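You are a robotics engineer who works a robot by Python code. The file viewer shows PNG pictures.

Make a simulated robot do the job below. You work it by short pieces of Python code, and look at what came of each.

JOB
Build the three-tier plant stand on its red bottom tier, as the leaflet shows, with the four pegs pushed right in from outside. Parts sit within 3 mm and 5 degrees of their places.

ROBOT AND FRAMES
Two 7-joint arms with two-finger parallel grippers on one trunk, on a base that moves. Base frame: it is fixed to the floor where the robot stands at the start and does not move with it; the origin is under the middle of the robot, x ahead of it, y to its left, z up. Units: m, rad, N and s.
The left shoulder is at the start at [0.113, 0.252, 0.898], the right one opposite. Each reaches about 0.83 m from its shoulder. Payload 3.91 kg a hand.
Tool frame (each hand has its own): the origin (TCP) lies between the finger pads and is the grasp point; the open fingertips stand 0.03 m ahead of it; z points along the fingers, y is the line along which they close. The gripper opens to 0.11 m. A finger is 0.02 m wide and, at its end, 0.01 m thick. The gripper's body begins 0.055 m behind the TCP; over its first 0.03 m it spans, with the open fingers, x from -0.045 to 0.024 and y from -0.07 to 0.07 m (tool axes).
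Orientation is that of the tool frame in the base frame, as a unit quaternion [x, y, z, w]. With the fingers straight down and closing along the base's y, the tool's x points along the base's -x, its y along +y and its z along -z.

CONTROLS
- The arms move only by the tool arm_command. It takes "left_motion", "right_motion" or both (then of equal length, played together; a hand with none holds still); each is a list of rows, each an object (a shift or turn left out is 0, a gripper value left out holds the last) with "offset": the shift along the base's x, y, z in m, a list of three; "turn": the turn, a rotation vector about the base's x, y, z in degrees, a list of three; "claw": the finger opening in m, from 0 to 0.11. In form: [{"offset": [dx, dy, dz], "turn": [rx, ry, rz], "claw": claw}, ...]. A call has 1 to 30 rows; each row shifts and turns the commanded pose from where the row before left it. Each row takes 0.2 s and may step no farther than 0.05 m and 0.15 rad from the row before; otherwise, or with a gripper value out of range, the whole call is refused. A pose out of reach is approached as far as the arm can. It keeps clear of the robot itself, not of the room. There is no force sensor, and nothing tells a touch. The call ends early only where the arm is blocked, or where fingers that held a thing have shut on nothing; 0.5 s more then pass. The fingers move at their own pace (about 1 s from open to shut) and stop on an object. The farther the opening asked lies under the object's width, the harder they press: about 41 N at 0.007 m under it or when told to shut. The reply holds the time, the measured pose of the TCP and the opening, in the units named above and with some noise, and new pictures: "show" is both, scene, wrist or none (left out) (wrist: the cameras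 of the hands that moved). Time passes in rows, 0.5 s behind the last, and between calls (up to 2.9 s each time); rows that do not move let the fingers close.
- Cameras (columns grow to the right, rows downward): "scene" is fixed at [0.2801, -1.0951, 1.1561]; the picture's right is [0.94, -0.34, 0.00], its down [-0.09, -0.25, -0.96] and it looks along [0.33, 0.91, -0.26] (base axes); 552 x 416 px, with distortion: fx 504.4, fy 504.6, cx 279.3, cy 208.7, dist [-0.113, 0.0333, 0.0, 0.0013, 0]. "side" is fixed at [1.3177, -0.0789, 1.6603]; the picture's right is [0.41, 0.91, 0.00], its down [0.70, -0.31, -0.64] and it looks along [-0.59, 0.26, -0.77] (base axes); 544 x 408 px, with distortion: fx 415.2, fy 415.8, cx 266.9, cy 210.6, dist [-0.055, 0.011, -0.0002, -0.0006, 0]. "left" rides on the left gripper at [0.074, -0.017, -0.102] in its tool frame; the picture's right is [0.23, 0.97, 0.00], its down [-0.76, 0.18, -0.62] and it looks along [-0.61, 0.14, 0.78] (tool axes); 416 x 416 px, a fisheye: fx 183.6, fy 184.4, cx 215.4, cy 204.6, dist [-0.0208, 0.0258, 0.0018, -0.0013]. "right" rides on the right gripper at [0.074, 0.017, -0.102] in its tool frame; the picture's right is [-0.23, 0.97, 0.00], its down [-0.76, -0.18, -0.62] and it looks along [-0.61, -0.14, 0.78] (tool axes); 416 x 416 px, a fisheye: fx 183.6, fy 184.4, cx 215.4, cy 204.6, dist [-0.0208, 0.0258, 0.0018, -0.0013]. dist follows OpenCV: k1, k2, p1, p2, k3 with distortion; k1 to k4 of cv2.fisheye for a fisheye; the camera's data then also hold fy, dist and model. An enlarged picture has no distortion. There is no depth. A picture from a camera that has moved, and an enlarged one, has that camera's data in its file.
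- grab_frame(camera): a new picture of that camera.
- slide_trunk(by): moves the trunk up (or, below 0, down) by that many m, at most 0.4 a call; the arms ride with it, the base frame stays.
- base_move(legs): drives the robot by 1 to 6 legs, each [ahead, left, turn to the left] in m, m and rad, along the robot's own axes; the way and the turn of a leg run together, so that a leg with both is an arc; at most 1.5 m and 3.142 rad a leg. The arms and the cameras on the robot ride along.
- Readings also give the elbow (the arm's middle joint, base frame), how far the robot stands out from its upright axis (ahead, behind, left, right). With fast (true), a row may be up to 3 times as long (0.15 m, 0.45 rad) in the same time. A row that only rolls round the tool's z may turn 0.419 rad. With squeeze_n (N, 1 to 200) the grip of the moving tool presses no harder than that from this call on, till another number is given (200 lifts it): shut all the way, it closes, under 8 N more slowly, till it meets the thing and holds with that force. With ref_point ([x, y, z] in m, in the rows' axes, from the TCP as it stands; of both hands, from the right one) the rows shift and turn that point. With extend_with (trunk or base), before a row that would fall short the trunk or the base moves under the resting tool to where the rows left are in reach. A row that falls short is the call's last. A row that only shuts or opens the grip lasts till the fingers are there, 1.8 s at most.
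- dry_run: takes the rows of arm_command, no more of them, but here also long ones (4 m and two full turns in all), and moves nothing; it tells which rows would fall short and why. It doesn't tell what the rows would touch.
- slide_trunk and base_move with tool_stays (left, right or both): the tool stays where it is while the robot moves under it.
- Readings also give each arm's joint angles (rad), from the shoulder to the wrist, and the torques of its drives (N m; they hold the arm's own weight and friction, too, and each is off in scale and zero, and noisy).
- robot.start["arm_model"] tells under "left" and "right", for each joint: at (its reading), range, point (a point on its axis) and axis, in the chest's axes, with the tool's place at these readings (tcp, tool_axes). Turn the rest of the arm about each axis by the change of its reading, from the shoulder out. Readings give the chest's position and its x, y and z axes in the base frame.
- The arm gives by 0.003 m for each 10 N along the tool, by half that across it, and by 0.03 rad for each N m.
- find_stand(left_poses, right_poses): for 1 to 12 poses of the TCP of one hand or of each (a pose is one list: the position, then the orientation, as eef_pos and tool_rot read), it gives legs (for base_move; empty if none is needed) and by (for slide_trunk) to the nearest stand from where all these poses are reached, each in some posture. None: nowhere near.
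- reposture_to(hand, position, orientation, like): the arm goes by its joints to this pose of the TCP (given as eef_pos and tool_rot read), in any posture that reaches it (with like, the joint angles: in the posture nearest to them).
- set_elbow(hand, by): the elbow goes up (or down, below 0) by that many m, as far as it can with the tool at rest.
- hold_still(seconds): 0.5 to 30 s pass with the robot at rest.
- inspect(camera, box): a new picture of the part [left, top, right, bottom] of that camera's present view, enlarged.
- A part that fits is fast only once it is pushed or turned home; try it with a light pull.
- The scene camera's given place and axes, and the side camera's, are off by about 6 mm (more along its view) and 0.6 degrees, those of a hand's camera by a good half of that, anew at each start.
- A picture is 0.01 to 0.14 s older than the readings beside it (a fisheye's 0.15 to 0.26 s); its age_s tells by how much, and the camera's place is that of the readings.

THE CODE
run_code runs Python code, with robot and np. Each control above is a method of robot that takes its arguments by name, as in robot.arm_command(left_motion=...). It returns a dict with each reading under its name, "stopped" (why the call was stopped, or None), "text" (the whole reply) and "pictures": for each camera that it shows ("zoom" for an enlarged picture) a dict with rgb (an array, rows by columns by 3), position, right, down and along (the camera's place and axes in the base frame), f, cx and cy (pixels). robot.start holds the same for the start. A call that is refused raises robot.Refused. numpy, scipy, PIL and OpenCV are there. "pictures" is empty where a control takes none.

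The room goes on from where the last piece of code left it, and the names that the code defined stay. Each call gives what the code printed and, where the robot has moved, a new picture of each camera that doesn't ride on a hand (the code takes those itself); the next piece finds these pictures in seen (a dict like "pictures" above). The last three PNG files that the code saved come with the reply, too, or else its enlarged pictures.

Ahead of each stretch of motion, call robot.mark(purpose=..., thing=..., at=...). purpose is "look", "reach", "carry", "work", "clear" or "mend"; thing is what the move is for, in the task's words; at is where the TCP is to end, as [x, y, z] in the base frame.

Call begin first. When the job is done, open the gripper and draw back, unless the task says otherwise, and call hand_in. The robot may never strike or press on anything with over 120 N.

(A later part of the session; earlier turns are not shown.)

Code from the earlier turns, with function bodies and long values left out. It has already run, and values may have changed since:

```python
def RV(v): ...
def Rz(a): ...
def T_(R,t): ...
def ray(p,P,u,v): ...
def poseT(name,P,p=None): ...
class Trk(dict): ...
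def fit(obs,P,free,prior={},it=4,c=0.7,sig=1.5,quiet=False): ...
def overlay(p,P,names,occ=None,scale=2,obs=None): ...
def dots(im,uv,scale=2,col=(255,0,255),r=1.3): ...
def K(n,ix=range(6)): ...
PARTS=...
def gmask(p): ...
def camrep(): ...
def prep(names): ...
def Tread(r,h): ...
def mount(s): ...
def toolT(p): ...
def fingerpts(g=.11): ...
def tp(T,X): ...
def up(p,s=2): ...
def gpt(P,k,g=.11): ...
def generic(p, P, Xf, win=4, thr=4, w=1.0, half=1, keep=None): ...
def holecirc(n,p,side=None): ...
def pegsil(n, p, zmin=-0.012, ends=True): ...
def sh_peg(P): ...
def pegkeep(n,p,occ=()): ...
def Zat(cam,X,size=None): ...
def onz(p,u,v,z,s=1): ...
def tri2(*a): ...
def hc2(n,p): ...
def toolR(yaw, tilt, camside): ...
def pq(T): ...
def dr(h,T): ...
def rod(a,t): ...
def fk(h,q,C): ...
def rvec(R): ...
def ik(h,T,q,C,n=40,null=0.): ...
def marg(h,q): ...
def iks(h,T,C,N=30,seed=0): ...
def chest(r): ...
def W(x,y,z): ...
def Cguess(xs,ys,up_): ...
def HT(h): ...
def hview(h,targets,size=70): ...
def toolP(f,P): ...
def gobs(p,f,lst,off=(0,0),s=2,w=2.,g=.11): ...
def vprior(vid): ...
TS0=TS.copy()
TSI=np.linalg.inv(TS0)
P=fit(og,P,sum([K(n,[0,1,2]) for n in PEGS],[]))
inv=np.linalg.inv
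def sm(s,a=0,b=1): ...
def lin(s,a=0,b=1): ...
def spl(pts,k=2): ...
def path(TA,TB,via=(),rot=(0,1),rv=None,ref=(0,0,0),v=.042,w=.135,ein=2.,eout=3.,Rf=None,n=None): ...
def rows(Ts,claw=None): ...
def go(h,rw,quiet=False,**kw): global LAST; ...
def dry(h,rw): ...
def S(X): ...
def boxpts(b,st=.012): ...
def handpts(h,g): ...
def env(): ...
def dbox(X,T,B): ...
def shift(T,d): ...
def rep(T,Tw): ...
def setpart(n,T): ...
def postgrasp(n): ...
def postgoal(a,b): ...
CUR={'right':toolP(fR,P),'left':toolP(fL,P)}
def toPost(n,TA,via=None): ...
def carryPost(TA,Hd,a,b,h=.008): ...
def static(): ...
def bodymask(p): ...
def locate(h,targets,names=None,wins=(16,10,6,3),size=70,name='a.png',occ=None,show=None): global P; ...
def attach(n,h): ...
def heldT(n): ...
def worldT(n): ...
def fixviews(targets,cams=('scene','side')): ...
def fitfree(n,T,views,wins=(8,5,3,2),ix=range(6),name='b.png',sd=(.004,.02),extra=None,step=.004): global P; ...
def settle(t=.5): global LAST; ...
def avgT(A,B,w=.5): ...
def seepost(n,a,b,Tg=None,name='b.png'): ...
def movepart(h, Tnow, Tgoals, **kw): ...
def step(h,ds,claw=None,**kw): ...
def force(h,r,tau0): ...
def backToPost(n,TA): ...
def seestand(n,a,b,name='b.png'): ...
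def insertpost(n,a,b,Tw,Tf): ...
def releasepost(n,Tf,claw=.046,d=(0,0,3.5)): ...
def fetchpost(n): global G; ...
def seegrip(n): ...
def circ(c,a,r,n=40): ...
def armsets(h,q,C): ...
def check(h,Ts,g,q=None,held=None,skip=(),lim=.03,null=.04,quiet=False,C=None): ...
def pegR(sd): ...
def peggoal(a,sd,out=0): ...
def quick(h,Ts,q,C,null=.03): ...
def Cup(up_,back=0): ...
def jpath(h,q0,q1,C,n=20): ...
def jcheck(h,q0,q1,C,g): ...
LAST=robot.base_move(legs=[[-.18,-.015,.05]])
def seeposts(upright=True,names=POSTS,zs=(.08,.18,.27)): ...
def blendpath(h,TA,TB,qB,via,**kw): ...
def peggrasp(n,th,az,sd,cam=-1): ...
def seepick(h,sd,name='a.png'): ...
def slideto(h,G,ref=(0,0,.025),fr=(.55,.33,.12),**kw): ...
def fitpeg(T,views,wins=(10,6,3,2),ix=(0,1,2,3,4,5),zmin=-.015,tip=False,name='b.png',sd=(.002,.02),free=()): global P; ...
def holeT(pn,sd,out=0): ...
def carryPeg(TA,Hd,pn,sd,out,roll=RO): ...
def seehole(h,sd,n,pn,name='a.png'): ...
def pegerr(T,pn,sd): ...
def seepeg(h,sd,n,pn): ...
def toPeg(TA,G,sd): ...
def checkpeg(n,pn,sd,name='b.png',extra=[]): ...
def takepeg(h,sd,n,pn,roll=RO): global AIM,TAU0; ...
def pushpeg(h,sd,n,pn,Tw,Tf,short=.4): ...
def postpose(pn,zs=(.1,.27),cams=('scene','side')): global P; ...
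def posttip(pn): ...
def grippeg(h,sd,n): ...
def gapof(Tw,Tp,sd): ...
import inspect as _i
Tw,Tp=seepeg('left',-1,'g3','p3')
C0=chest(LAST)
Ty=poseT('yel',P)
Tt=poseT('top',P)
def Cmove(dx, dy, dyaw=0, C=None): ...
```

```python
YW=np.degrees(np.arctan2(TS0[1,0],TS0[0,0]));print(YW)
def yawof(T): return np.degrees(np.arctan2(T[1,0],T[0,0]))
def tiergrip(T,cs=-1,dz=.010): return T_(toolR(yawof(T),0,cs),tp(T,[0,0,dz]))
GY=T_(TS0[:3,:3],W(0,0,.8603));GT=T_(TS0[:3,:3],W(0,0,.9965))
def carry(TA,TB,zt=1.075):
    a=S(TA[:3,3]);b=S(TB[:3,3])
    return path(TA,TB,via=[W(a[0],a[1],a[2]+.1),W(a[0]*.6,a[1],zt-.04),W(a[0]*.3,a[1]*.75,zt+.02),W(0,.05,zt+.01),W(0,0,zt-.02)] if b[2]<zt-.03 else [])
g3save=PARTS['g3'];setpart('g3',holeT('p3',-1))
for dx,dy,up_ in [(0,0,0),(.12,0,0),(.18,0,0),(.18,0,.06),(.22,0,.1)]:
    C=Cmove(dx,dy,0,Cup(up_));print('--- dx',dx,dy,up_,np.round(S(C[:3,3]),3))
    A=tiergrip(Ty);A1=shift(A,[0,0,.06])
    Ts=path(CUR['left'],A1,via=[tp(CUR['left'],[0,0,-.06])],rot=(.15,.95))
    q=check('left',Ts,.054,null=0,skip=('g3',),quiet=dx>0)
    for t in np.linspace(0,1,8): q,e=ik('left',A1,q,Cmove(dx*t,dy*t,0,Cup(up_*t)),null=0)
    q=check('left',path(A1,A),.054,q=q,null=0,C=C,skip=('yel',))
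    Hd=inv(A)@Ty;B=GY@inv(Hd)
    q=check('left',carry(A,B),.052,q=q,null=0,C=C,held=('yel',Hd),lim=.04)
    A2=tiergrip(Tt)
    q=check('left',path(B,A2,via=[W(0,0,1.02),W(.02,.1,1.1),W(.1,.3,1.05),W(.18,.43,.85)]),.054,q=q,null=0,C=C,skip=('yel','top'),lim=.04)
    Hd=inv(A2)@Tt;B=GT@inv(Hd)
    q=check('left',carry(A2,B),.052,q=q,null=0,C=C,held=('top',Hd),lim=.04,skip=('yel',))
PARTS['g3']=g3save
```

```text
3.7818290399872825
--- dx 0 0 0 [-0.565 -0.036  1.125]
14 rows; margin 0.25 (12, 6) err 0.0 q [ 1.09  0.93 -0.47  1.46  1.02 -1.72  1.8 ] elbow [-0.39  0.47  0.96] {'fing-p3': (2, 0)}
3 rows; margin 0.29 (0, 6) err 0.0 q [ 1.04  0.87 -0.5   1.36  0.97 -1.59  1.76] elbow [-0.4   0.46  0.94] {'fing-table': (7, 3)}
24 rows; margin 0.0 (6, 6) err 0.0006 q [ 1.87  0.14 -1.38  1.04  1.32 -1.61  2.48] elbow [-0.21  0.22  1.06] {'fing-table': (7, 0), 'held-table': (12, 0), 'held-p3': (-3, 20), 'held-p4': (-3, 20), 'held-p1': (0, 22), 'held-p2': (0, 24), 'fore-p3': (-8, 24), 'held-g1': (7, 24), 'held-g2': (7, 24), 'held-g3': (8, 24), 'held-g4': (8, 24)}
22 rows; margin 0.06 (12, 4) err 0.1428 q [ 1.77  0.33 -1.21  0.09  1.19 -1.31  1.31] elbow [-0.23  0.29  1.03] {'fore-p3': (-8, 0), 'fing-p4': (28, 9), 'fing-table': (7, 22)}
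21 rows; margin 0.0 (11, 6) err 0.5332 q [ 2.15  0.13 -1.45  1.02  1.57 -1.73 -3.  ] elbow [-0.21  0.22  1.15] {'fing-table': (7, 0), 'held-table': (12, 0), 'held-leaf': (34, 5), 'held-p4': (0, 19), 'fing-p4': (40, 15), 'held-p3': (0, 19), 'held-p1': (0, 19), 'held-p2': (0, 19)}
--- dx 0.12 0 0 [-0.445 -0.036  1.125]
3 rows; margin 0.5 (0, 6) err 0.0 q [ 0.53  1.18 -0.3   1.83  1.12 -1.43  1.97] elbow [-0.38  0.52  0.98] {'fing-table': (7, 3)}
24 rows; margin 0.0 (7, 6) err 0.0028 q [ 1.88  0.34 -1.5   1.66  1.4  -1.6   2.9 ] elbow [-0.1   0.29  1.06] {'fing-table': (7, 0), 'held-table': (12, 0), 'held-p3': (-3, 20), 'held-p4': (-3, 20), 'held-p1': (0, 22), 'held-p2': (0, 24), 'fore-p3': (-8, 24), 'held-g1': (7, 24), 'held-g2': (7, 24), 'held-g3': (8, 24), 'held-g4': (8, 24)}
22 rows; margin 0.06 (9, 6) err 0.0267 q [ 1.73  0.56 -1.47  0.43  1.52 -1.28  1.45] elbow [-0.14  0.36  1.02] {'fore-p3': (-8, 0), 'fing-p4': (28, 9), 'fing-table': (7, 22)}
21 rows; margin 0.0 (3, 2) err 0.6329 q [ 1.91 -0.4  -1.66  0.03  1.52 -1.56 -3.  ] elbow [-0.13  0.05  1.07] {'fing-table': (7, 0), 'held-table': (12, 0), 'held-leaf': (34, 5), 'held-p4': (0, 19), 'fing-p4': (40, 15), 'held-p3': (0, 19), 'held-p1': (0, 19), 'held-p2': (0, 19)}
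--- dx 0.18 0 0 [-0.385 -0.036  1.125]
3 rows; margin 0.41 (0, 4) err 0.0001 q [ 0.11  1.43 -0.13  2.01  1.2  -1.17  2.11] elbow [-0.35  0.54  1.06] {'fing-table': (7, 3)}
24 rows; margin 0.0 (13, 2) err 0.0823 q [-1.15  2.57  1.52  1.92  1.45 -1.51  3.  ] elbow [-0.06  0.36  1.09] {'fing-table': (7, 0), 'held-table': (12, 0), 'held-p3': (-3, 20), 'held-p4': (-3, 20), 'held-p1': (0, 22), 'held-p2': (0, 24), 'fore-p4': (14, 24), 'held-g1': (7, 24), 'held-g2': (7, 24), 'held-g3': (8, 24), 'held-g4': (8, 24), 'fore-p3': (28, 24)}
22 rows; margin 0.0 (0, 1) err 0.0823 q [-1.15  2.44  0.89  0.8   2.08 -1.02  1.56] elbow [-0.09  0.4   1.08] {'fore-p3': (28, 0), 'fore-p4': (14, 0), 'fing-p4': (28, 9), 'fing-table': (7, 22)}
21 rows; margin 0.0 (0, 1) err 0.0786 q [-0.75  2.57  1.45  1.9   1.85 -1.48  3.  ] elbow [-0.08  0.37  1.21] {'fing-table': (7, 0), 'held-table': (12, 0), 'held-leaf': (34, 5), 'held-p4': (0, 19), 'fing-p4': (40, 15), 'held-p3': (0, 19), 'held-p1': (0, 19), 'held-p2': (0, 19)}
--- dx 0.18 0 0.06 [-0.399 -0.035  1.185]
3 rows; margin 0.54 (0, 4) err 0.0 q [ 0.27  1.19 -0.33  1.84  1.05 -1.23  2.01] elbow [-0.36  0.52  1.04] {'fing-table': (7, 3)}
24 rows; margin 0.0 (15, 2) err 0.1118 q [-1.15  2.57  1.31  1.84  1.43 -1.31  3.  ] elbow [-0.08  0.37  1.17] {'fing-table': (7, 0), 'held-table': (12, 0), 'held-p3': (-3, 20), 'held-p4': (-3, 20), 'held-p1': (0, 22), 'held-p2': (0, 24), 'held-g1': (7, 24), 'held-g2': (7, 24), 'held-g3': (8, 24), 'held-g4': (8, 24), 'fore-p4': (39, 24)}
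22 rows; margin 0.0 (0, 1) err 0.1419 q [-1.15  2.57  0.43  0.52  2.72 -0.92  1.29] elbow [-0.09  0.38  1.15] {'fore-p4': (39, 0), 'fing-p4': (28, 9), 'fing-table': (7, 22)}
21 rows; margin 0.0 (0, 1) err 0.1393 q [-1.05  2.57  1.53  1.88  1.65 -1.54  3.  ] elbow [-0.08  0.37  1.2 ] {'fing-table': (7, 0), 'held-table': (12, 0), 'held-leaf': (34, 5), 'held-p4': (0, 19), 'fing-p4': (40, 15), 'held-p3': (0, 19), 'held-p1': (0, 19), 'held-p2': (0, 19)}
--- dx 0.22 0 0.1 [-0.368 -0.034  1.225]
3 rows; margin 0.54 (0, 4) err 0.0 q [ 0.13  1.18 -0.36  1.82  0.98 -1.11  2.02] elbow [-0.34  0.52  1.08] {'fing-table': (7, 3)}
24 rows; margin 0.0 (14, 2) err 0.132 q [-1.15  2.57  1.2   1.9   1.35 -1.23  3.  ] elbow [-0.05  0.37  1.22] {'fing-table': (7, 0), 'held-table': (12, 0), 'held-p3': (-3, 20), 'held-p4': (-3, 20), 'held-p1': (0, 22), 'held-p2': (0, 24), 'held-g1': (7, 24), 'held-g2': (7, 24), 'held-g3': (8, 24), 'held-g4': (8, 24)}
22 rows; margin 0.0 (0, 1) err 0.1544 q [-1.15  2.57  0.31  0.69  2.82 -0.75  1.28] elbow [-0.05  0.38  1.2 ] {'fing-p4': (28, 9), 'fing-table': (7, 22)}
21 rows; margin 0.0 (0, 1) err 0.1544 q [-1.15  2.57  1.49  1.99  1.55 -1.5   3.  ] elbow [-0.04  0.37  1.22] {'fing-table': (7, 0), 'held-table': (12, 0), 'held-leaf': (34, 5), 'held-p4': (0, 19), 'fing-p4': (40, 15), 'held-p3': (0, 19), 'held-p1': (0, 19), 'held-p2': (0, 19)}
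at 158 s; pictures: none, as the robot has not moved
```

```python
import time,itertools
E=env();print({k:(np.round(S(v[0][:3,3]),2).tolist(),len(v[1])) for k,v in E.items()})
print([ (j['range']) for j in robot.start['arm_model']['left']['joints']] if 'joints' in robot.start['arm_model']['left'] else robot.start['arm_model']['left'].keys())
F,ps,ax=fk('left',LAST['left_joint angles'],chest(LAST));print(np.round([S(p) for p in ps],3),np.linalg.norm(F[:3,3]-ps[5]),np.linalg.norm(ps[3]-ps[5]),np.linalg.norm(ps[3]-ps[1]))
def tiergrip(T,cs=-1,tilt=0,zc=.020):
    # the tool point (0,0,zc) lies at mid thickness of the slat
    R=toolR(yawof(T),tilt,cs);return T_(R,tp(T,[0,0,-.008])-R[:,2]*zc)
def lin(Ts,n=4):
    out=[Ts[0]]
    for a,b in zip(Ts,Ts[1:]):
        m=max(1,int(np.ceil(np.linalg.norm(a[:3,3]-b[:3,3])/.045)));r=rvec(b[:3,:3]@a[:3,:3].T)
        out+=[T_(RV(r*t)@a[:3,:3],a[:3,3]*(1-t)+b[:3,3]*t) for t in np.linspace(0,1,m+1)[1:]]
    return out
def at(T,x,y,z): return T_(T[:3,:3],W(x,y,z))
seqY=[at(Ty,-.09,.43,.79),Ty,at(Ty,-.09,.43,.85),at(GY,-.03,.39,1.04),at(GY,0,.3,1.058),at(GY,0,0,1.052),GY]
seqT=[GY,at(GY,0,0,.95),at(GY,0,.1,1.05),at(GY,.03,.25,1.05),at(Tt,.18,.43,.85),Tt,at(Tt,.18,.43,.80),at(GY,.03,.40,1.04),at(GY,0,.3,1.058),at(GY,0,0,1.052),GT]
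def quick(h,Ts,q,C,names=('p1','p2','p3','p4','wall','leaf')):
    mm=9;me=0;cl=9;cn=None;mj=None;dq=0
    for i,T in enumerate(Ts):
        q0=q;q,e=ik(h,T,q,C,null=0);me=max(me,e);m=marg(h,q)
        if i: dq=max(dq,abs(q-q0).max())
        if m.min()<mm: mm=m.min();mj=(i,int(m.argmin())+1)
        s_,ps=armsets(h,q,C)
        for k,(X,rad) in s_.items():
            for n in names:
                d=(dbox(X,*E[n])-rad).min()
                if d<cl: cl=d;cn=(k,n,i)
        if me>.02: break
    return q,mm,me,cl,mj,cn,dq
t0=time.time();C=Cmove(.2,0,0,Cup(.12));Hd=inv(tiergrip(Ty,1))@Ty
sol=iks('left',seqY[0]@inv(Hd),C);print(time.time()-t0,len(sol),sol[:3])
```

```text
{'base': ([0.0, 0.0, 0.74], 49), 'yel': ([-0.09, 0.43, 0.73], 21), 'top': ([0.18, 0.43, 0.73], 23), 'holder': ([-0.2, 0.0, 0.73], 1), 'r1': ([0.05, -0.43, 0.74], 7), 'r2': ([0.11, -0.43, 0.74], 7), 'p1': ([-0.08, -0.17, 0.71], 2), 'p2': ([0.08, -0.16, 0.71], 2), 'p3': ([-0.08, 0.17, 0.71], 2), 'p4': ([0.08, 0.17, 0.71], 2), 'g1': ([0.08, -0.18, 0.84], 1), 'g2': ([-0.08, -0.18, 0.84], 1), 'g4': ([0.08, 0.18, 0.84], 1), 'table': ([0.0, 0.0, 0.0], 1), 'wall': ([0.0, 0.0, 0.0], 1), 'leaf': ([0.14, 0.0, 0.7], 1), 'leaf2': ([0.18, -0.9, 0.7], 1)}
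dict_keys(['at', 'range', 'point', 'axis', 'slides', 'tcp', 'tool_axes'])
[[-0.543  0.146  1.116]
 [-0.541  0.216  1.116]
 [-0.53   0.267  1.031]
 [-0.475  0.387  0.837]
 [-0.372  0.393  0.838]
 [-0.171  0.373  0.893]
 [-0.147  0.325  0.879]] 0.18996791729631982 0.30863287660912525 0.3341294635171106
0.1661686897277832 20 [array([ 0.3951,  1.35  , -0.6459,  1.8742,  1.1283, -1.0786, -1.0356]), array([ 0.1598,  1.2197, -0.3013,  1.8745,  1.0568, -1.2176, -1.114 ]), array([ 0.0805,  0.8302,  0.0911,  1.8747,  0.8194, -1.5583, -1.3655])]
at 158 s; pictures: none, as the robot has not moved
```

```python
print(robot.start['arm_model']['left']['range'])
qL=np.array(LAST['left_joint angles']);res=[];t0=time.time()
for cs,tilt in itertools.product((-1,1),(0,-12,-25)):
    Hd=inv(tiergrip(Ty,cs,tilt))@Ty;Hi=inv(Hd);TsY=lin([T@Hi for T in seqY]);TsT=lin([T@Hi for T in seqT])
    A1=seqY[0]@inv(inv(tiergrip(Ty,-1,tilt))@Ty)
    q1=quick('left',path(CUR['left'],A1,via=[tp(CUR['left'],[0,0,-.06])],rot=(.15,.95)),qL,chest(LAST))[0]
    if cs==1: q1[6]-=np.pi
    for dx,dy,up_ in itertools.product((.17,.21,.25),(0,-.06),(.06,.125)):
        q=q1.copy()
        for t in np.linspace(0,1,8): q,e=ik('left',TsY[0],q,Cmove(dx*t,dy*t,0,Cup(up_*t)),null=0)
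        C=Cmove(dx,dy,0,Cup(up_));a=quick('left',TsY,q,C);b=quick('left',TsT,a[0],C)
        print(cs,tilt,dx,dy,up_,'| Y m%.2f e%.3f c%d'%(a[1],a[2],a[3]*1000),a[4],a[5],'dq%.2f'%a[6],'| T m%.2f e%.3f c%d'%(b[1],b[2],b[3]*1000),b[4],b[5],'dq%.2f'%b[6]) if max(a[2],b[2])<.003 else None
print(time.time()-t0)
```

```text
[[-1.15192, 2.96706], [-0.40143, 2.56563], [-2.56563, 2.56563], [0.03491, 2.51327], [-2.86234, 2.86234], [-2.00713, 2.00713], [-3.00197, 3.00197]]
6.171689510345459
at 158 s; pictures: none, as the robot has not moved
```

```python
for cs,tilt in itertools.product((-1,1),(0,-20)):
    Hd=inv(tiergrip(Ty,cs,tilt))@Ty;Hi=inv(Hd);TsY=lin([T@Hi for T in seqY]);TsT=lin([T@Hi for T in seqT])
    A1=seqY[0]@inv(inv(tiergrip(Ty,-1,tilt))@Ty)
    q1=quick('left',path(CUR['left'],A1,via=[tp(CUR['left'],[0,0,-.06])],rot=(.15,.95)),qL,chest(LAST))[0]
    if cs==1: q1[6]-=np.pi
    for dx,dy,up_ in itertools.product((0.05,.1,.15,.2),(0,-.06),(.125,)):
        q=q1.copy()
        for t in np.linspace(0,1,8): q,e=ik('left',TsY[0],q,Cmove(dx*t,dy*t,0,Cup(up_*t)),null=0)
        C=Cmove(dx,dy,0,Cup(up_));a=quick('left',TsY,q,C);b=quick('left',TsT,a[0],C)
        print(cs,tilt,dx,dy,up_,'| Y m%.2f e%.3f c%d'%(a[1],a[2],a[3]*1000),a[4],a[5],'dq%.2f'%a[6],np.round(a[0],1),'| T m%.2f e%.3f c%d'%(b[1],b[2],b[3]*1000),b[4],b[5],'dq%.2f'%b[6],np.round(b[0],1))
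print(len(TsY),len(TsT))
```

```text
-1 0 0.05 0 0.125 | Y m0.00 e0.000 c7 (11, 6) ('fore', 'p3', 25) dq0.14 [ 1.4  0.1 -1.1  1.   0.9 -1.6  2.4] | T m0.00 e0.021 c7 (14, 4) ('fore', 'p3', 0) dq0.58 [ 1.8  0.2 -0.9  0.   0.9 -1.4  1.4]
-1 0 0.05 -0.06 0.125 | Y m0.00 e0.000 c9 (12, 6) ('fore', 'p3', 25) dq0.16 [ 1.3  0.2 -1.   1.1  0.9 -1.6  2.3] | T m0.01 e0.034 c9 (6, 6) ('fore', 'p3', 0) dq0.48 [ 1.6  0.5 -0.9  0.4  0.9 -1.5  1.4]
-1 0 0.1 0 0.125 | Y m0.00 e0.000 c-17 (10, 6) ('fore', 'p3', 25) dq0.13 [ 1.3  0.2 -1.2  1.3  0.9 -1.6  2.6] | T m0.01 e0.036 c-17 (6, 6) ('fore', 'p3', 0) dq0.51 [ 1.6  0.5 -1.   0.4  1.  -1.4  1.5]
-1 0 0.1 -0.06 0.125 | Y m0.00 e0.000 c-14 (12, 6) ('fore', 'p3', 25) dq0.14 [ 1.3  0.3 -1.1  1.4  0.9 -1.6  2.5] | T m0.00 e0.022 c-14 (15, 4) ('fore', 'p3', 0) dq0.62 [ 1.7  0.4 -0.9  0.   1.  -1.4  1.2]
-1 0 0.15 0 0.125 | Y m0.00 e0.000 c-24 (11, 6) ('fore', 'p3', 25) dq0.14 [ 1.3  0.3 -1.3  1.5  1.  -1.6  2.7] | T m0.00 e0.027 c-24 (17, 4) ('fore', 'p3', 0) dq0.57 [ 1.6  0.4 -1.   0.   1.1 -1.3  1.2]
-1 0 0.15 -0.06 0.125 | Y m0.00 e0.000 c-25 (12, 6) ('fore', 'p3', 25) dq0.16 [ 1.3  0.4 -1.2  1.6  1.  -1.6  2.7] | T m0.03 e0.048 c-25 (6, 6) ('fore', 'p3', 0) dq0.49 [ 1.5  0.6 -0.9  0.4  1.  -1.4  1.3]
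-1 0 0.2 0 0.125 | Y m0.00 e0.008 c-18 (12, 6) ('fore', 'p3', 25) dq0.20 [ 1.3  0.3 -1.3  1.7  1.  -1.7  2.9] | T m0.00 e0.034 c-18 (19, 4) ('fore', 'p3', 0) dq0.50 [ 1.4  0.4 -1.1  0.   1.2 -1.1  1.2]
-1 0 0.2 -0.06 0.125 | Y m0.00 e0.021 c105 (17, 2) ('upper', 'wall', 5) dq0.31 [-1.2  2.6  1.3  2.   1.5 -1.3  3. ] | T m0.00 e0.088 c71 (0, 1) ('fore', 'p4', 0) dq0.00 [-1.2  2.6  1.   1.8  1.4 -1.1  3. ]
-1 -20 0.05 0 0.125 | Y m0.08 e0.000 c-41 (13, 6) ('fore', 'p3', 25) dq0.18 [ 1.2  0.2 -0.8  1.1  1.  -1.5  2.2] | T m0.13 e0.040 c-41 (10, 6) ('fore', 'p3', 0) dq0.52 [ 1.6  0.5 -0.6  0.4  1.1 -1.6  1.4]
-1 -20 0.05 -0.06 0.125 | Y m0.06 e0.000 c-35 (13, 6) ('fore', 'p3', 25) dq0.34 [ 1.2  0.3 -0.8  1.2  1.  -1.5  2.2] | T m0.11 e0.024 c-35 (9, 6) ('fore', 'p3', 0) dq0.37 [ 1.6  0.5 -0.6  0.5  1.1 -1.7  1.4]
-1 -20 0.1 0 0.125 | Y m0.09 e0.000 c-56 (13, 6) ('fore', 'p3', 25) dq0.15 [ 1.1  0.3 -0.9  1.4  1.  -1.5  2.4] | T m0.12 e0.025 c-56 (10, 6) ('fore', 'p3', 0) dq0.38 [ 1.5  0.5 -0.6  0.6  1.1 -1.6  1.4]
-1 -20 0.1 -0.06 0.125 | Y m0.07 e0.000 c-51 (13, 6) ('fore', 'p3', 25) dq0.18 [ 1.1  0.4 -0.8  1.5  1.  -1.5  2.3] | T m0.08 e0.058 c-51 (14, 4) ('fore', 'p3', 0) dq0.61 [ 1.7  0.5 -0.6  0.1  1.  -1.6  1.1]
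-1 -20 0.15 0 0.125 | Y m0.13 e0.000 c-60 (17, 6) ('fore', 'p3', 25) dq0.16 [ 1.1  0.4 -0.9  1.6  1.  -1.5  2.5] | T m0.00 e0.021 c-60 (16, 4) ('fore', 'p3', 0) dq0.67 [ 1.6  0.4 -0.7  0.   1.1 -1.5  1.1]
-1 -20 0.15 -0.06 0.125 | Y m0.13 e0.000 c-60 (18, 6) ('fore', 'p3', 25) dq0.16 [ 1.   0.5 -0.8  1.7  1.  -1.5  2.4] | T m0.14 e0.047 c-60 (10, 6) ('fore', 'p3', 0) dq0.58 [ 1.4  0.6 -0.6  0.4  1.1 -1.6  1.2]
-1 -20 0.2 0 0.125 | Y m0.00 e0.033 c45 (19, 2) ('upper', 'wall', 9) dq0.30 [-1.2  2.6  1.2  1.9  1.5 -0.8  3. ] | T m0.00 e0.092 c35 (0, 1) ('fore', 'p4', 0) dq0.00 [-1.2  2.6  1.   1.8  1.4 -0.7  3. ]
-1 -20 0.2 -0.06 0.125 | Y m0.00 e0.013 c39 (20, 2) ('fore', 'p3', 25) dq0.19 [-1.2  2.6  0.9  1.9  1.5 -0.6  2.9] | T m0.00 e0.102 c39 (0, 1) ('fore', 'p3', 0) dq0.40 [-1.2  2.5  0.6  0.5  2.9 -1.2  1. ]
1 0 0.05 0 0.125 | Y m0.00 e0.000 c7 (11, 6) ('fore', 'p3', 25) dq0.14 [ 1.4  0.1 -1.1  1.   0.9 -1.6 -0.8] | T m0.00 e0.020 c7 (14, 4) ('fore', 'p3', 0) dq0.59 [ 1.8  0.2 -0.9  0.   0.9 -1.4 -1.8]
1 0 0.05 -0.06 0.125 | Y m0.00 e0.000 c9 (12, 6) ('fore', 'p3', 25) dq0.16 [ 1.3  0.2 -1.   1.1  0.9 -1.6 -0.8] | T m0.01 e0.033 c9 (6, 6) ('fore', 'p3', 0) dq0.48 [ 1.6  0.5 -0.9  0.4  0.9 -1.5 -1.7]
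1 0 0.1 0 0.125 | Y m0.00 e0.000 c-17 (10, 6) ('fore', 'p3', 25) dq0.13 [ 1.3  0.2 -1.2  1.3  0.9 -1.6 -0.6] | T m0.01 e0.036 c-17 (6, 6) ('fore', 'p3', 0) dq0.51 [ 1.6  0.5 -1.   0.4  1.  -1.4 -1.7]
1 0 0.1 -0.06 0.125 | Y m0.00 e0.000 c-14 (12, 6) ('fore', 'p3', 25) dq0.13 [ 1.3  0.3 -1.1  1.4  0.9 -1.6 -0.6] | T m0.00 e0.022 c-14 (15, 4) ('fore', 'p3', 0) dq0.62 [ 1.7  0.4 -0.9  0.   1.  -1.4 -1.9]
1 0 0.15 0 0.125 | Y m0.00 e0.000 c-24 (11, 6) ('fore', 'p3', 25) dq0.14 [ 1.3  0.3 -1.3  1.5  1.  -1.6 -0.4] | T m0.00 e0.027 c-24 (17, 4) ('fore', 'p3', 0) dq0.58 [ 1.6  0.4 -1.   0.   1.1 -1.3 -1.9]
1 0 0.15 -0.06 0.125 | Y m0.00 e0.000 c-25 (12, 6) ('fore', 'p3', 25) dq0.16 [ 1.3  0.4 -1.2  1.6  1.  -1.6 -0.5] | T m0.03 e0.048 c-25 (6, 6) ('fore', 'p3', 0) dq0.49 [ 1.5  0.6 -0.9  0.4  1.  -1.4 -1.8]
1 0 0.2 0 0.125 | Y m0.00 e0.000 c-16 (12, 6) ('fore', 'p3', 25) dq0.20 [ 1.3  0.3 -1.3  1.7  1.  -1.7 -0.3] | T m0.00 e0.034 c-16 (19, 4) ('fore', 'p3', 0) dq0.50 [ 1.4  0.4 -1.1  0.   1.2 -1.1 -1.9]
1 0 0.2 -0.06 0.125 | Y m0.00 e0.024 c105 (17, 2) ('upper', 'wall', 5) dq0.31 [-1.2  2.6  1.3  2.   1.5 -1.3 -0.1] | T m0.00 e0.093 c68 (0, 1) ('fore', 'p4', 0) dq0.00 [-1.2  2.6  1.   1.8  1.4 -1.  -0.1]
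1 -20 0.05 0 0.125 | Y m0.08 e0.000 c-41 (13, 6) ('fore', 'p3', 25) dq0.18 [ 1.2  0.2 -0.8  1.1  1.  -1.5 -0.9] | T m0.13 e0.040 c-41 (10, 6) ('fore', 'p3', 0) dq0.53 [ 1.6  0.5 -0.6  0.4  1.1 -1.6 -1.7]
1 -20 0.05 -0.06 0.125 | Y m0.06 e0.000 c-35 (13, 6) ('fore', 'p3', 25) dq0.34 [ 1.2  0.3 -0.8  1.2  1.  -1.5 -1. ] | T m0.11 e0.024 c-35 (9, 6) ('fore', 'p3', 0) dq0.37 [ 1.6  0.5 -0.6  0.5  1.1 -1.7 -1.7]
1 -20 0.1 0 0.125 | Y m0.09 e0.000 c-56 (13, 6) ('fore', 'p3', 25) dq0.15 [ 1.1  0.3 -0.9  1.4  1.  -1.5 -0.8] | T m0.12 e0.024 c-56 (10, 6) ('fore', 'p3', 0) dq0.38 [ 1.5  0.5 -0.6  0.6  1.1 -1.6 -1.7]
1 -20 0.1 -0.06 0.125 | Y m0.07 e0.000 c-51 (13, 6) ('fore', 'p3', 25) dq0.18 [ 1.1  0.4 -0.8  1.5  1.  -1.5 -0.8] | T m0.02 e0.057 c-51 (14, 4) ('fore', 'p3', 0) dq0.66 [ 1.7  0.5 -0.6  0.1  1.  -1.5 -2.1]
1 -20 0.15 0 0.125 | Y m0.13 e0.000 c-61 (17, 6) ('fore', 'p3', 25) dq0.16 [ 1.1  0.4 -0.9  1.6  1.  -1.5 -0.6] | T m0.00 e0.021 c-61 (16, 4) ('fore', 'p3', 0) dq0.67 [ 1.6  0.4 -0.7  0.   1.1 -1.5 -2.1]
1 -20 0.15 -0.06 0.125 | Y m0.13 e0.000 c-60 (18, 6) ('fore', 'p3', 25) dq0.16 [ 1.   0.5 -0.8  1.7  1.  -1.5 -0.7] | T m0.14 e0.047 c-60 (10, 6) ('fore', 'p3', 0) dq0.59 [ 1.4  0.6 -0.6  0.4  1.1 -1.6 -2. ]
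1 -20 0.2 0 0.125 | Y m0.00 e0.033 c45 (19, 2) ('upper', 'wall', 9) dq0.30 [-1.2  2.6  1.2  1.9  1.5 -0.8 -0.1] | T m0.00 e0.093 c33 (0, 1) ('fore', 'p4', 0) dq0.00 [-1.2  2.6  1.   1.8  1.4 -0.7 -0.1]
1 -20 0.2 -0.06 0.125 | Y m0.00 e0.013 c39 (20, 2) ('fore', 'p3', 25) dq0.19 [-1.2  2.6  0.9  1.9  1.5 -0.6 -0.2] | T m0.00 e0.101 c39 (0, 1) ('fore', 'p3', 0) dq0.40 [-1.2  2.5  0.6  0.5  2.9 -1.2 -2.1]
26 42
at 158 s; pictures: none, as the robot has not moved
```

```python
def swivel(h,T,q,C,dirn=1,n=40,da=.06):
    # follow the self-motion; dirn=+1 raises the elbow at first
    out=[];prev=None
    for i in range(n):
        F,ps,ax=fk(h,q,C);J=np.r_[np.cross(ax,F[:3,3]-ps).T,np.array(ax).T];v=np.linalg.svd(J)[2][-1]
        if prev is None:
            if (fk(h,q+1e-3*v,C)[1][3][2]-ps[3][2])*dirn<0: v=-v
        elif v@prev<0: v=-v
        prev=v;q,e=ik(h,T,q+da*v,C,null=0)
        if e>1e-3 or marg(h,q).min()<.02: break
        out.append(q)
    return out
for cs,tilt,up_ in itertools.product((-1,),(0,10),(0,.06,.125)):
    Hd=inv(tiergrip(Ty,cs,tilt))@Ty;Hi=inv(Hd);TsY=lin([T@Hi for T in seqY])
    q=quick('left',path(CUR['left'],TsY[0],via=[tp(CUR['left'],[0,0,-.06])],rot=(.15,.95)),qL,chest(LAST))[0]
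    for t in np.linspace(0,1,8): q,e=ik('left',TsY[0],q,Cup(up_*t),null=0)
    C=Cup(up_)
    for q_ in ([q]+swivel('left',TsY[0],q,C,n=24))[::6]:
        a=quick('left',TsY,q_,C)
        print(cs,tilt,up_,'elb',np.round(S(fk('left',q_,C)[1][3]),2),np.round(q_,1),'| m%.2f e%.3f c%d'%(a[1],a[2],a[3]*1000),a[4],a[5],'dq%.2f'%a[6],np.round(a[0],1))
```

```text
-1 0 0 elb [-0.39  0.47  0.96] [ 1.1  0.9 -0.5  1.5  1.  -1.7  1.8] | m0.00 e0.001 c-10 (7, 6) ('fore', 'p3', 25) dq0.19 [ 1.8  0.1 -1.3  1.   1.2 -1.7  2.5]
-1 0 0 elb [-0.39  0.49  0.99] [ 1.2  1.  -0.7  1.5  1.2 -1.6  1.9] | m0.00 e0.001 c-10 (8, 6) ('fore', 'p3', 25) dq0.19 [ 1.8  0.1 -1.3  1.   1.2 -1.7  2.5]
-1 0 0 elb [-0.39  0.5   1.02] [ 1.4  1.1 -1.   1.5  1.3 -1.5  1.9] | m0.00 e0.000 c-10 (10, 6) ('fore', 'p3', 25) dq0.16 [ 1.8  0.1 -1.3  1.   1.2 -1.7  2.5]
-1 0 0 elb [-0.38  0.5   1.05] [ 1.6  1.1 -1.3  1.5  1.4 -1.4  1.9] | m0.02 e0.000 c-9 (13, 6) ('fore', 'p3', 25) dq0.12 [ 1.8  0.1 -1.3  1.   1.3 -1.6  2.5]
-1 0 0 elb [-0.38  0.5   1.07] [ 1.8  1.2 -1.5  1.5  1.5 -1.3  1.9] | m0.12 e0.000 c2 (13, 6) ('fore', 'p3', 25) dq0.12 [ 1.9  0.1 -1.5  1.   1.5 -1.5  2.5]
-1 0 0.06 elb [-0.4   0.45  1.  ] [ 1.   0.9 -0.5  1.3  1.  -1.6  1.7] | m0.00 e0.001 c10 (9, 6) ('fore', 'p3', 25) dq0.17 [ 1.6  0.  -1.1  0.9  1.  -1.6  2.3]
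-1 0 0.06 elb [-0.39  0.47  1.03] [ 1.1  0.9 -0.8  1.3  1.1 -1.5  1.8] | m0.00 e0.000 c10 (10, 6) ('fore', 'p3', 25) dq0.11 [ 1.6  0.  -1.1  0.9  1.  -1.6  2.3]
-1 0 0.06 elb [-0.39  0.48  1.06] [ 1.3  1.  -1.1  1.3  1.3 -1.4  1.9] | m0.05 e0.000 c10 (15, 6) ('fore', 'p3', 25) dq0.11 [ 1.6  0.  -1.2  0.9  1.1 -1.6  2.3]
-1 0 0.06 elb [-0.38  0.49  1.09] [ 1.5  1.  -1.3  1.3  1.4 -1.3  1.9] | m0.15 e0.000 c14 (14, 6) ('fore', 'p3', 25) dq0.12 [ 1.7  0.1 -1.4  0.9  1.3 -1.5  2.4]
-1 0 0.06 elb [-0.37  0.49  1.11] [ 1.6  1.1 -1.6  1.3  1.5 -1.2  1.9] | m0.26 e0.000 c23 (13, 6) ('fore', 'p3', 25) dq0.12 [ 1.8  0.1 -1.6  0.9  1.5 -1.4  2.4]
-1 0 0.125 elb [-0.39  0.43  1.05] [ 1.   0.7 -0.6  1.1  0.9 -1.4  1.7] | m0.00 e0.000 c48 (15, 6) ('fore', 'p3', 25) dq0.18 [ 1.5 -0.1 -0.9  0.5  0.7 -1.5  2.1]
-1 0 0.125 elb [-0.39  0.44  1.07] [ 1.1  0.8 -0.9  1.1  1.1 -1.3  1.7] | m0.09 e0.000 c47 (16, 6) ('fore', 'p3', 25) dq0.18 [ 1.5 -0.1 -1.1  0.5  0.9 -1.4  2.1]
-1 0 0.125 elb [-0.38  0.45  1.1 ] [ 1.2  0.9 -1.1  1.1  1.2 -1.2  1.8] | m0.19 e0.000 c48 (16, 6) ('fore', 'p3', 25) dq0.18 [ 1.6 -0.1 -1.3  0.5  1.1 -1.4  2.2]
-1 0 0.125 elb [-0.37  0.46  1.12] [ 1.4  0.9 -1.4  1.1  1.4 -1.1  1.8] | m0.30 e0.000 c50 (15, 6) ('fore', 'p3', 25) dq0.18 [ 1.6 -0.1 -1.5  0.5  1.3 -1.3  2.2]
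-1 0 0.125 elb [-0.36  0.46  1.15] [ 1.5  0.9 -1.7  1.1  1.5 -1.1  1.8] | m0.31 e0.000 c54 (25, 2) ('fore', 'p3', 25) dq0.18 [ 1.7 -0.1 -1.7  0.5  1.5 -1.3  2.2]
-1 10 0 elb [-0.39  0.46  0.95] [ 1.1  0.9 -0.5  1.5  0.9 -1.8  1.9] | m0.00 e0.001 c18 (6, 6) ('fore', 'p3', 25) dq0.20 [ 1.9  0.  -1.5  0.9  1.3 -1.7  2.5]
-1 10 0 elb [-0.39  0.48  0.99] [ 1.3  1.  -0.8  1.5  1.  -1.7  2. ] | m0.00 e0.001 c18 (8, 6) ('fore', 'p3', 25) dq0.19 [ 1.9  0.  -1.5  0.9  1.3 -1.7  2.5]
-1 10 0 elb [-0.38  0.49  1.02] [ 1.4  1.1 -1.   1.5  1.1 -1.6  2. ] | m0.00 e0.001 c18 (9, 6) ('fore', 'p3', 25) dq0.18 [ 1.9  0.  -1.5  0.9  1.3 -1.7  2.5]
-1 10 0 elb [-0.37  0.5   1.05] [ 1.6  1.1 -1.3  1.5  1.2 -1.5  2.1] | m0.00 e0.000 c18 (10, 6) ('fore', 'p3', 25) dq0.15 [ 1.9  0.  -1.5  0.9  1.3 -1.7  2.5]
-1 10 0 elb [-0.37  0.5   1.07] [ 1.8  1.1 -1.6  1.5  1.3 -1.4  2.1] | m0.05 e0.000 c24 (16, 6) ('fore', 'p3', 25) dq0.15 [ 2.   0.  -1.6  0.9  1.4 -1.7  2.5]
-1 10 0.06 elb [-0.39  0.45  1.  ] [ 1.   0.8 -0.6  1.4  0.8 -1.6  1.8] | m0.00 e0.001 c43 (8, 6) ('fore', 'p3', 25) dq0.18 [ 1.7 -0.1 -1.3  0.7  1.  -1.6  2.3]
-1 10 0.06 elb [-0.39  0.46  1.03] [ 1.2  0.9 -0.9  1.4  1.  -1.5  1.9] | m0.00 e0.001 c43 (10, 6) ('fore', 'p3', 25) dq0.16 [ 1.7 -0.1 -1.3  0.7  1.  -1.6  2.3]
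-1 10 0.06 elb [-0.38  0.47  1.06] [ 1.3  1.  -1.1  1.4  1.1 -1.4  2. ] | m0.00 e0.000 c43 (13, 6) ('fore', 'p3', 25) dq0.15 [ 1.7 -0.1 -1.3  0.7  1.  -1.6  2.3]
-1 10 0.06 elb [-0.37  0.48  1.08] [ 1.5  1.  -1.4  1.4  1.2 -1.3  2. ] | m0.06 e0.000 c45 (16, 6) ('fore', 'p3', 25) dq0.15 [ 1.7 -0.1 -1.4  0.7  1.2 -1.6  2.4]
-1 10 0.06 elb [-0.36  0.48  1.11] [ 1.7  1.  -1.7  1.4  1.3 -1.3  2.1] | m0.18 e0.000 c51 (17, 6) ('fore', 'p3', 25) dq0.15 [ 1.8 -0.1 -1.6  0.7  1.4 -1.5  2.4]
-1 10 0.125 elb [-0.39  0.42  1.05] [ 1.   0.7 -0.7  1.1  0.7 -1.5  1.8] | m0.00 e0.008 c79 (11, 6) ('fore', 'p3', 25) dq0.17 [ 1.5 -0.2 -1.1  0.4  0.7 -1.5  2.2]
-1 10 0.125 elb [-0.38  0.44  1.07] [ 1.1  0.8 -0.9  1.1  0.9 -1.4  1.9] | m0.01 e0.008 c79 (16, 6) ('fore', 'p3', 25) dq0.17 [ 1.5 -0.2 -1.1  0.4  0.8 -1.5  2.2]
-1 10 0.125 elb [-0.37  0.45  1.1 ] [ 1.2  0.9 -1.2  1.1  1.1 -1.3  1.9] | m0.10 e0.008 c78 (16, 6) ('fore', 'p3', 25) dq0.17 [ 1.6 -0.2 -1.3  0.4  1.  -1.5  2.2]
-1 10 0.125 elb [-0.36  0.45  1.12] [ 1.4  0.9 -1.5  1.1  1.2 -1.2  2. ] | m0.20 e0.008 c80 (25, 2) ('fore', 'p3', 25) dq0.17 [ 1.6 -0.2 -1.5  0.4  1.2 -1.4  2.2]
-1 10 0.125 elb [-0.35  0.45  1.15] [ 1.5  0.9 -1.7  1.1  1.3 -1.1  2. ] | m0.19 e0.008 c82 (25, 2) ('fore', 'p3', 25) dq0.17 [ 1.6 -0.2 -1.7  0.4  1.4 -1.4  2.2]
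at 158 s; pictures: none, as the robot has not moved
```

```python
UP=.10
Hd=inv(tiergrip(Ty,-1,0))@Ty;Hi=inv(Hd);TsY=lin([T@Hi for T in seqY])
q=quick('left',path(CUR['left'],TsY[0],via=[tp(CUR['left'],[0,0,-.06])],rot=(.15,.95)),qL,chest(LAST))[0]
for t in np.linspace(0,1,8): q,e=ik('left',TsY[0],q,Cup(UP*t),null=0)
C=Cup(UP);qY0=swivel('left',TsY[0],q,C,n=24)[22];a=quick('left',TsY,qY0,C);print(np.round(qY0,2),a)
out=lin([GY@Hi,at(GY,0,0,1.0)@Hi,at(GY,0,.1,1.05)@Hi,at(GY,0,.3,1.05)@Hi,at(GY,-.03,.43,.85)@Hi]);b=quick('left',out,a[0],C);print(b)
for tilt,dx,dy,dyaw in itertools.product((0,10),(.18,.21,.24),(0,),(0,-.1,-.2)):
    H2=inv(inv(tiergrip(Tt,-1,tilt))@Tt);Ts=lin([T@H2 for T in seqT[4:]]);C2=Cmove(dx,dy,dyaw,C)
    r=quick('left',lin([fk('left',b[0],C2)[0],Ts[0]])+Ts,b[0],C2)
    print(tilt,dx,dy,dyaw,'| m%.2f e%.3f c%d'%(r[1],r[2],r[3]*1000),r[4],r[5],'dq%.2f'%r[6],np.round(r[0],1))
```

```text
[ 1.53  0.97 -1.61  1.17  1.49 -1.12  1.84] (array([ 1.7065, -0.0072, -1.6148,  0.6779,  1.4425, -1.3491,  2.3002]), np.float64(0.3391033183409724), np.float64(7.848782426422382e-05), np.float64(0.03958472259073145), (13, 6), ('fore', 'p3', 25), np.float64(0.14405177881773912))
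(array([ 1.6477,  0.8378, -1.5567,  0.9399,  1.5298, -1.273 ,  1.702 ]), np.float64(0.3542109806075515), np.float64(7.848782426422382e-05), np.float64(0.03958472259073145), (12, 6), ('fore', 'p3', 0), np.float64(0.09865043230904728))
0 0.18 0 0 | m0.39 e0.032 c130 (4, 4) ('upper', 'p3', 5) dq0.28 [ 1.5  0.6 -1.6  0.4  1.7 -1.1  1.4]
0 0.18 0 -0.1 | m0.00 e0.787 c-1 (6, 4) ('fore', 'p2', 7) dq4.19 [ 1.3 -0.4 -1.4  0.   1.8 -1.3 -3. ]
0 0.18 0 -0.2 | m0.00 e0.037 c69 (24, 7) ('upper', 'wall', 16) dq0.24 [ 2.   0.8 -1.5  2.1  1.7 -1.6  3. ]
0 0.21 0 0 | m0.00 e0.024 c61 (22, 7) ('upper', 'wall', 14) dq0.46 [ 2.1  0.5 -1.6  2.   1.7 -1.6  3. ]
0 0.21 0 -0.1 | m0.00 e0.025 c60 (23, 7) ('upper', 'wall', 15) dq0.23 [ 2.   0.8 -1.5  2.2  1.7 -1.6  3. ]
0 0.21 0 -0.2 | m0.00 e0.042 c63 (24, 7) ('upper', 'wall', 17) dq0.20 [ 2.   0.9 -1.5  2.3  1.7 -1.6  3. ]
0 0.24 0 0 | m0.00 e0.030 c53 (21, 7) ('upper', 'wall', 14) dq0.22 [ 2.1  0.7 -1.6  2.2  1.7 -1.5  3. ]
0 0.24 0 -0.1 | m0.00 e0.024 c54 (23, 7) ('upper', 'wall', 16) dq0.20 [ 2.   0.9 -1.5  2.3  1.7 -1.6  3. ]
0 0.24 0 -0.2 | m0.00 e0.038 c59 (23, 7) ('upper', 'wall', 17) dq0.18 [ 2.   1.1 -1.4  2.4  1.7 -1.7  3. ]
10 0.18 0 0 | m0.29 e0.021 c103 (4, 4) ('upper', 'p3', 4) dq0.32 [ 1.5  0.5 -1.7  0.4  1.6 -1.   1.6]
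10 0.18 0 -0.1 | m0.00 e0.028 c73 (23, 7) ('upper', 'wall', 15) dq0.31 [ 2.1  0.5 -1.7  1.9  1.7 -1.7  3. ]
10 0.18 0 -0.2 | m0.00 e0.033 c73 (23, 7) ('upper', 'wall', 16) dq0.22 [ 2.1  0.8 -1.6  2.1  1.7 -1.8  3. ]
10 0.21 0 0 | m0.00 e0.021 c67 (21, 7) ('upper', 'wall', 14) dq0.25 [ 2.1  0.5 -1.6  2.   1.7 -1.7  3. ]
10 0.21 0 -0.1 | m0.00 e0.020 c65 (22, 7) ('upper', 'wall', 15) dq0.21 [ 2.   0.8 -1.6  2.2  1.7 -1.8  3. ]
10 0.21 0 -0.2 | m0.00 e0.037 c66 (23, 7) ('upper', 'wall', 17) dq0.19 [ 2.1  0.9 -1.6  2.3  1.7 -1.8  3. ]
10 0.24 0 0 | m0.00 e0.026 c58 (20, 7) ('upper', 'wall', 14) dq0.28 [ 2.1  0.7 -1.6  2.2  1.7 -1.7  3. ]
10 0.24 0 -0.1 | m0.00 e0.043 c58 (22, 7) ('upper', 'wall', 16) dq0.23 [ 2.2  0.8 -1.7  2.3  1.7 -1.6  3. ]
10 0.24 0 -0.2 | m0.00 e0.032 c61 (23, 7) ('upper', 'wall', 17) dq0.18 [ 2.   1.1 -1.5  2.4  1.7 -1.8  3. ]
at 158 s; pictures: none, as the robot has not moved
```

```python
T0_=CUR['left'];T1=shift(T0_,[0,.0018,0]);T2=T_(T1[:3,:3],W(-.118,.315,.875))
Ts=path(T1,T2,via=[tp(T1,[0,0,-.04])])
check('left',Ts,.054,null=0,skip=('g3',))
robot.mark(purpose='clear',thing='peg',at=T2[:3,3].tolist())
go('left',rows([T0_,T1])+[{'claw':.054}]+rows(Ts));CUR['left']=T2
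setpart('g3',holeT('p3',-1));checkpeg('g3','p3',-1)
```

```text
5 rows; margin 0.72 (5, 6) err 0.0 q [ 0.52  0.69  0.24  1.68  1.91 -1.29  0.82] elbow [-0.5   0.43  0.87] {'fing-p3': (4, 0)}
t 160.0 None ["left joints allow a turn about the tool's z of: [3.84, -2.618]"] q [0.518, 0.695, 0.243, 1.691, 1.909, -1.285, 0.831] gap 0.0539 pos [-0.1191  0.3135  0.8775] elb [-0.5045  0.4326  0.8674] chest z 1.1253 tau [8.61, 11.57, 5.36, 5.96, 0.88, 0.37, 0.07]
n 350 med 0.142 inl 0.97
[('sc', 50, 0.23), ('sc', 104, 0.21), ('si', 84, 0.07), ('si', 112, 0.15)] sd [0.24 0.23 0.12 1.06 1.04 5.34]
p3 ('dp mm', array([ 0.54,  0.17, -0.05]), 'dr deg', array([-0.04, -0.05,  0.09])) tip [ 0.28  0.36 -0.05]
n 350 med 0.145 inl 0.98
[('sc', 50, 0.25), ('sc', 104, 0.2), ('si', 84, 0.07), ('si', 112, 0.15)] sd [0.07 0.07 0.12 5.33]
  upright ('dp mm', array([ 0.36,  0.3 , -0.04]), 'dr deg', array([0.  , 0.  , 0.14]))
n 34 med 0.084 inl 0.97
[('sc', 10, 0.09), ('si', 24, 0.08)] sd [ 0.43  0.46  0.48 13.88 19.98 12.1 ]
g3 head, tip [ 0.06  0.93 -0.51] [  0.17 -44.07  -0.58]
at 160 s; pictures: scene, side, b.png
```

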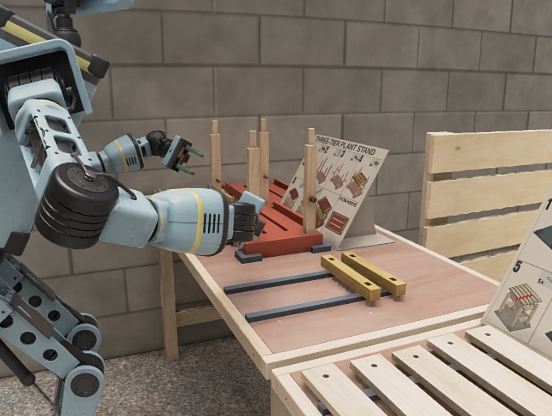

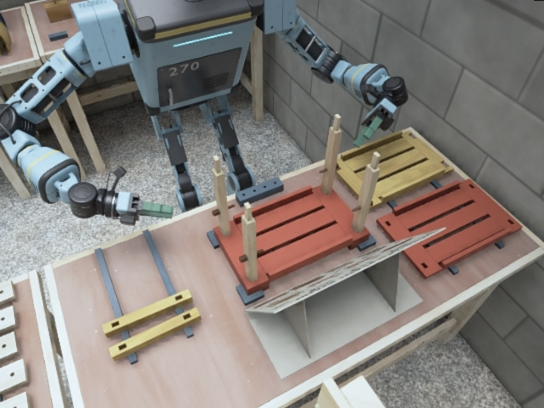

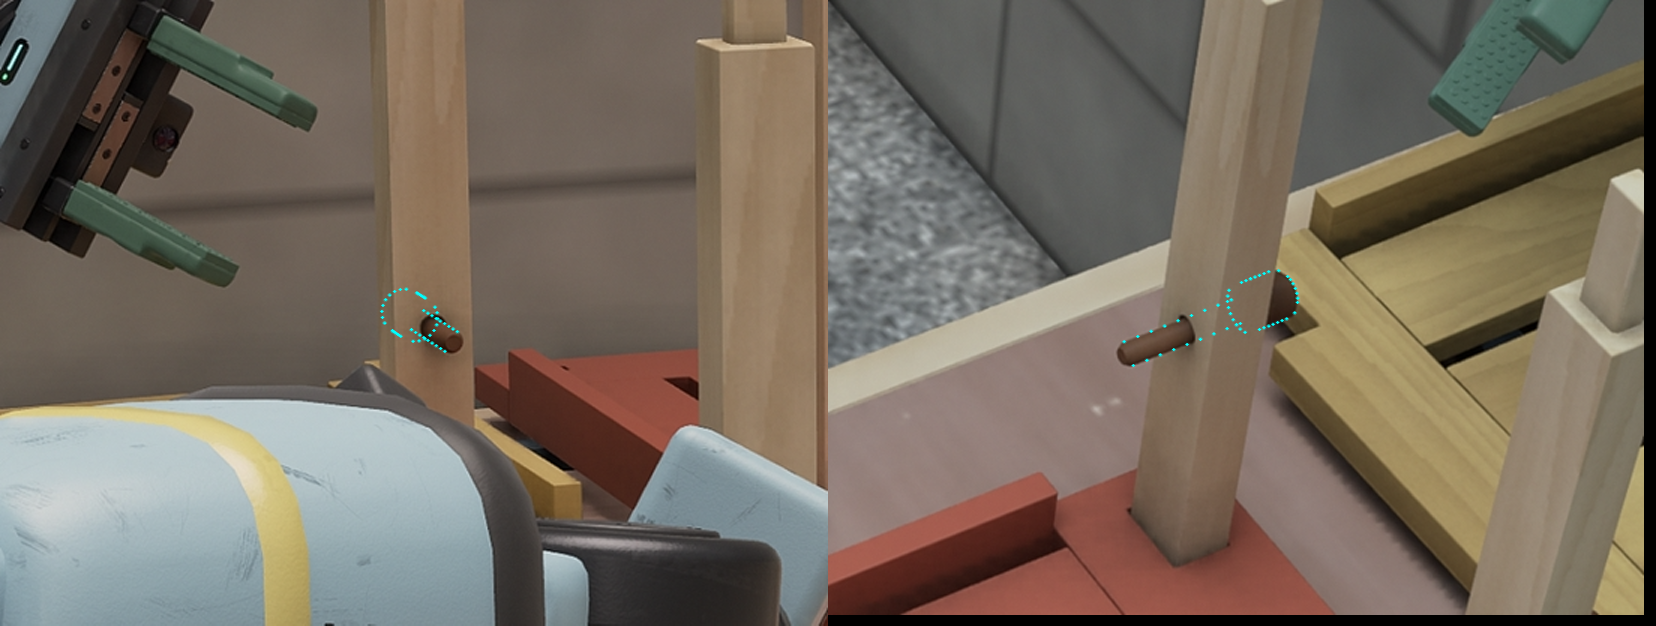

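```python
AY=tiergrip(Ty,1,0);PRE=shift(AY,[0,0,.055])
robot.mark(purpose='reach',thing='yellow middle tier',at=AY[:3,3].tolist())
LAST=robot.slide_trunk(by=.10,tool_stays='both');print(LAST['text'])
C=chest(LAST);print(np.round(TSI@C,3))
Hi=inv(inv(AY)@Ty);TsY=lin([PRE]+[T@Hi for T in seqY[1:]]+[at(GY,0,0,1.0)@Hi,at(GY,0,.1,1.05)@Hi,at(GY,0,.3,1.05)@Hi])
q=qY0.copy();q[6]-=np.pi;q,e=ik('left',PRE,q,C,null=0)
cands=swivel('left',PRE,q,C,-1,n=9)[::-3]+[q]+swivel('left',PRE,q,C,1,n=15)[2::3]
for q_ in cands:
    a=quick('left',TsY,q_,C);print('elb',np.round(S(fk('left',q_,C)[1][3]),2),np.round(q_,2),'| m%.2f e%.3f c%d'%(a[1],a[2],a[3]*1000),a[4],a[5],'dq%.2f'%a[6])
Cb=C;jcheck('left',np.array(LAST['left_joint angles']),q,C,.054)
```

```text
time_s: 162.2
left_eef_pos: [0.5663, 0.5705, 0.8769]
left_tool_rot: [-0.38, 0.694, -0.611, 0.018]
left_finger_gap: 0.0539
left_joint angles: [0.436, 0.56, 0.117, 1.279, 1.836, -1.335, 0.513]
left_joint torques: [10.59, 10.91, 4.61, 6.43, 0.91, 0.15, 0.13]
left_elbow: [0.1841, 0.6261, 0.9538]
right_eef_pos: [0.5796, -0.054, 0.8448]
right_tool_rot: [0.33, 0.716, 0.615, -0.022]
right_finger_gap: 0.0443
right_joint angles: [0.576, 0.874, -0.721, 1.401, 2.508, -0.789, 0.204]
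right_joint torques: [8.2, 11.5, 5.86, 6.31, 0.93, -0.19, 0.05]
right_elbow: [0.2363, -0.2981, 1.0142]
trunk travel left (down, up): [-0.481, 0.034]
robot x, y, heading: [0.0954, 0.1894, 0.041]
stands out: [0.527, 0.28, 0.58, 0.571]
chest position: [0.1051, 0.1913, 1.2335]
chest axes: [[0.9645, 0.0402, -0.2611], [-0.0417, 0.9991, 0.0], [0.2608, 0.0109, 0.9653]]
[[ 0.965  0.024  0.261 -0.603]
 [-0.024  1.    -0.006 -0.034]
 [-0.261  0.     0.965  1.234]
 [ 0.     0.     0.     1.   ]]
elb [-0.38  0.45  1.09] [ 1.19  0.87 -1.23  1.03  1.31 -1.22 -1.39] | m0.22 e0.000 c52 (15, 6) ('fore', 'p3', 25) dq0.18
elb [-0.37  0.45  1.11] [ 1.26  0.88 -1.37  1.03  1.38 -1.17 -1.38] | m0.27 e0.000 c53 (25, 2) ('fore', 'p3', 25) dq0.18
elb [-0.37  0.45  1.12] [ 1.33  0.89 -1.51  1.03  1.46 -1.13 -1.37] | m0.27 e0.000 c54 (25, 2) ('fore', 'p3', 25) dq0.18
elb [-0.36  0.45  1.13] [ 1.4   0.89 -1.65  1.03  1.54 -1.08 -1.36] | m0.27 e0.000 c56 (25, 2) ('fore', 'p3', 25) dq0.18
elb [-0.36  0.45  1.14] [ 1.47  0.88 -1.78  1.03  1.62 -1.03 -1.37] | m0.27 e0.000 c58 (25, 2) ('fore', 'p3', 25) dq0.18
elb [-0.35  0.45  1.15] [ 1.54  0.87 -1.92  1.03  1.71 -0.98 -1.37] | m0.26 e0.000 c60 (25, 2) ('fore', 'p3', 25) dq0.18
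elb [-0.34  0.44  1.16] [ 1.6   0.85 -2.05  1.03  1.79 -0.93 -1.38] | m0.25 e0.000 c62 (25, 2) ('fore', 'p3', 25) dq0.18
elb [-0.34  0.44  1.17] [ 1.66  0.83 -2.18  1.03  1.89 -0.89 -1.4 ] | m0.24 e0.000 c65 (25, 2) ('fore', 'p3', 25) dq0.18
elb [-0.33  0.43  1.18] [ 1.72  0.8  -2.31  1.03  1.99 -0.84 -1.42] | m0.21 e0.000 c68 (5, 3) ('fore', 'p3', 25) dq0.18
joint path {'hand-p3': (14, 12), 'hand-g3': (-2, 12), 'hand-base': (64, 17), 'hand-yel': (30, 23), 'hand-table': (57, 24)} [array([-0.12,  0.31,  0.88]), array([-0.09,  0.26,  0.86]), array([-0.08,  0.24,  0.84]), array([-0.08,  0.26,  0.81]), array([-0.08,  0.33,  0.79]), array([-0.09,  0.43,  0.79])]
at 162 s; pictures: scene, side
```

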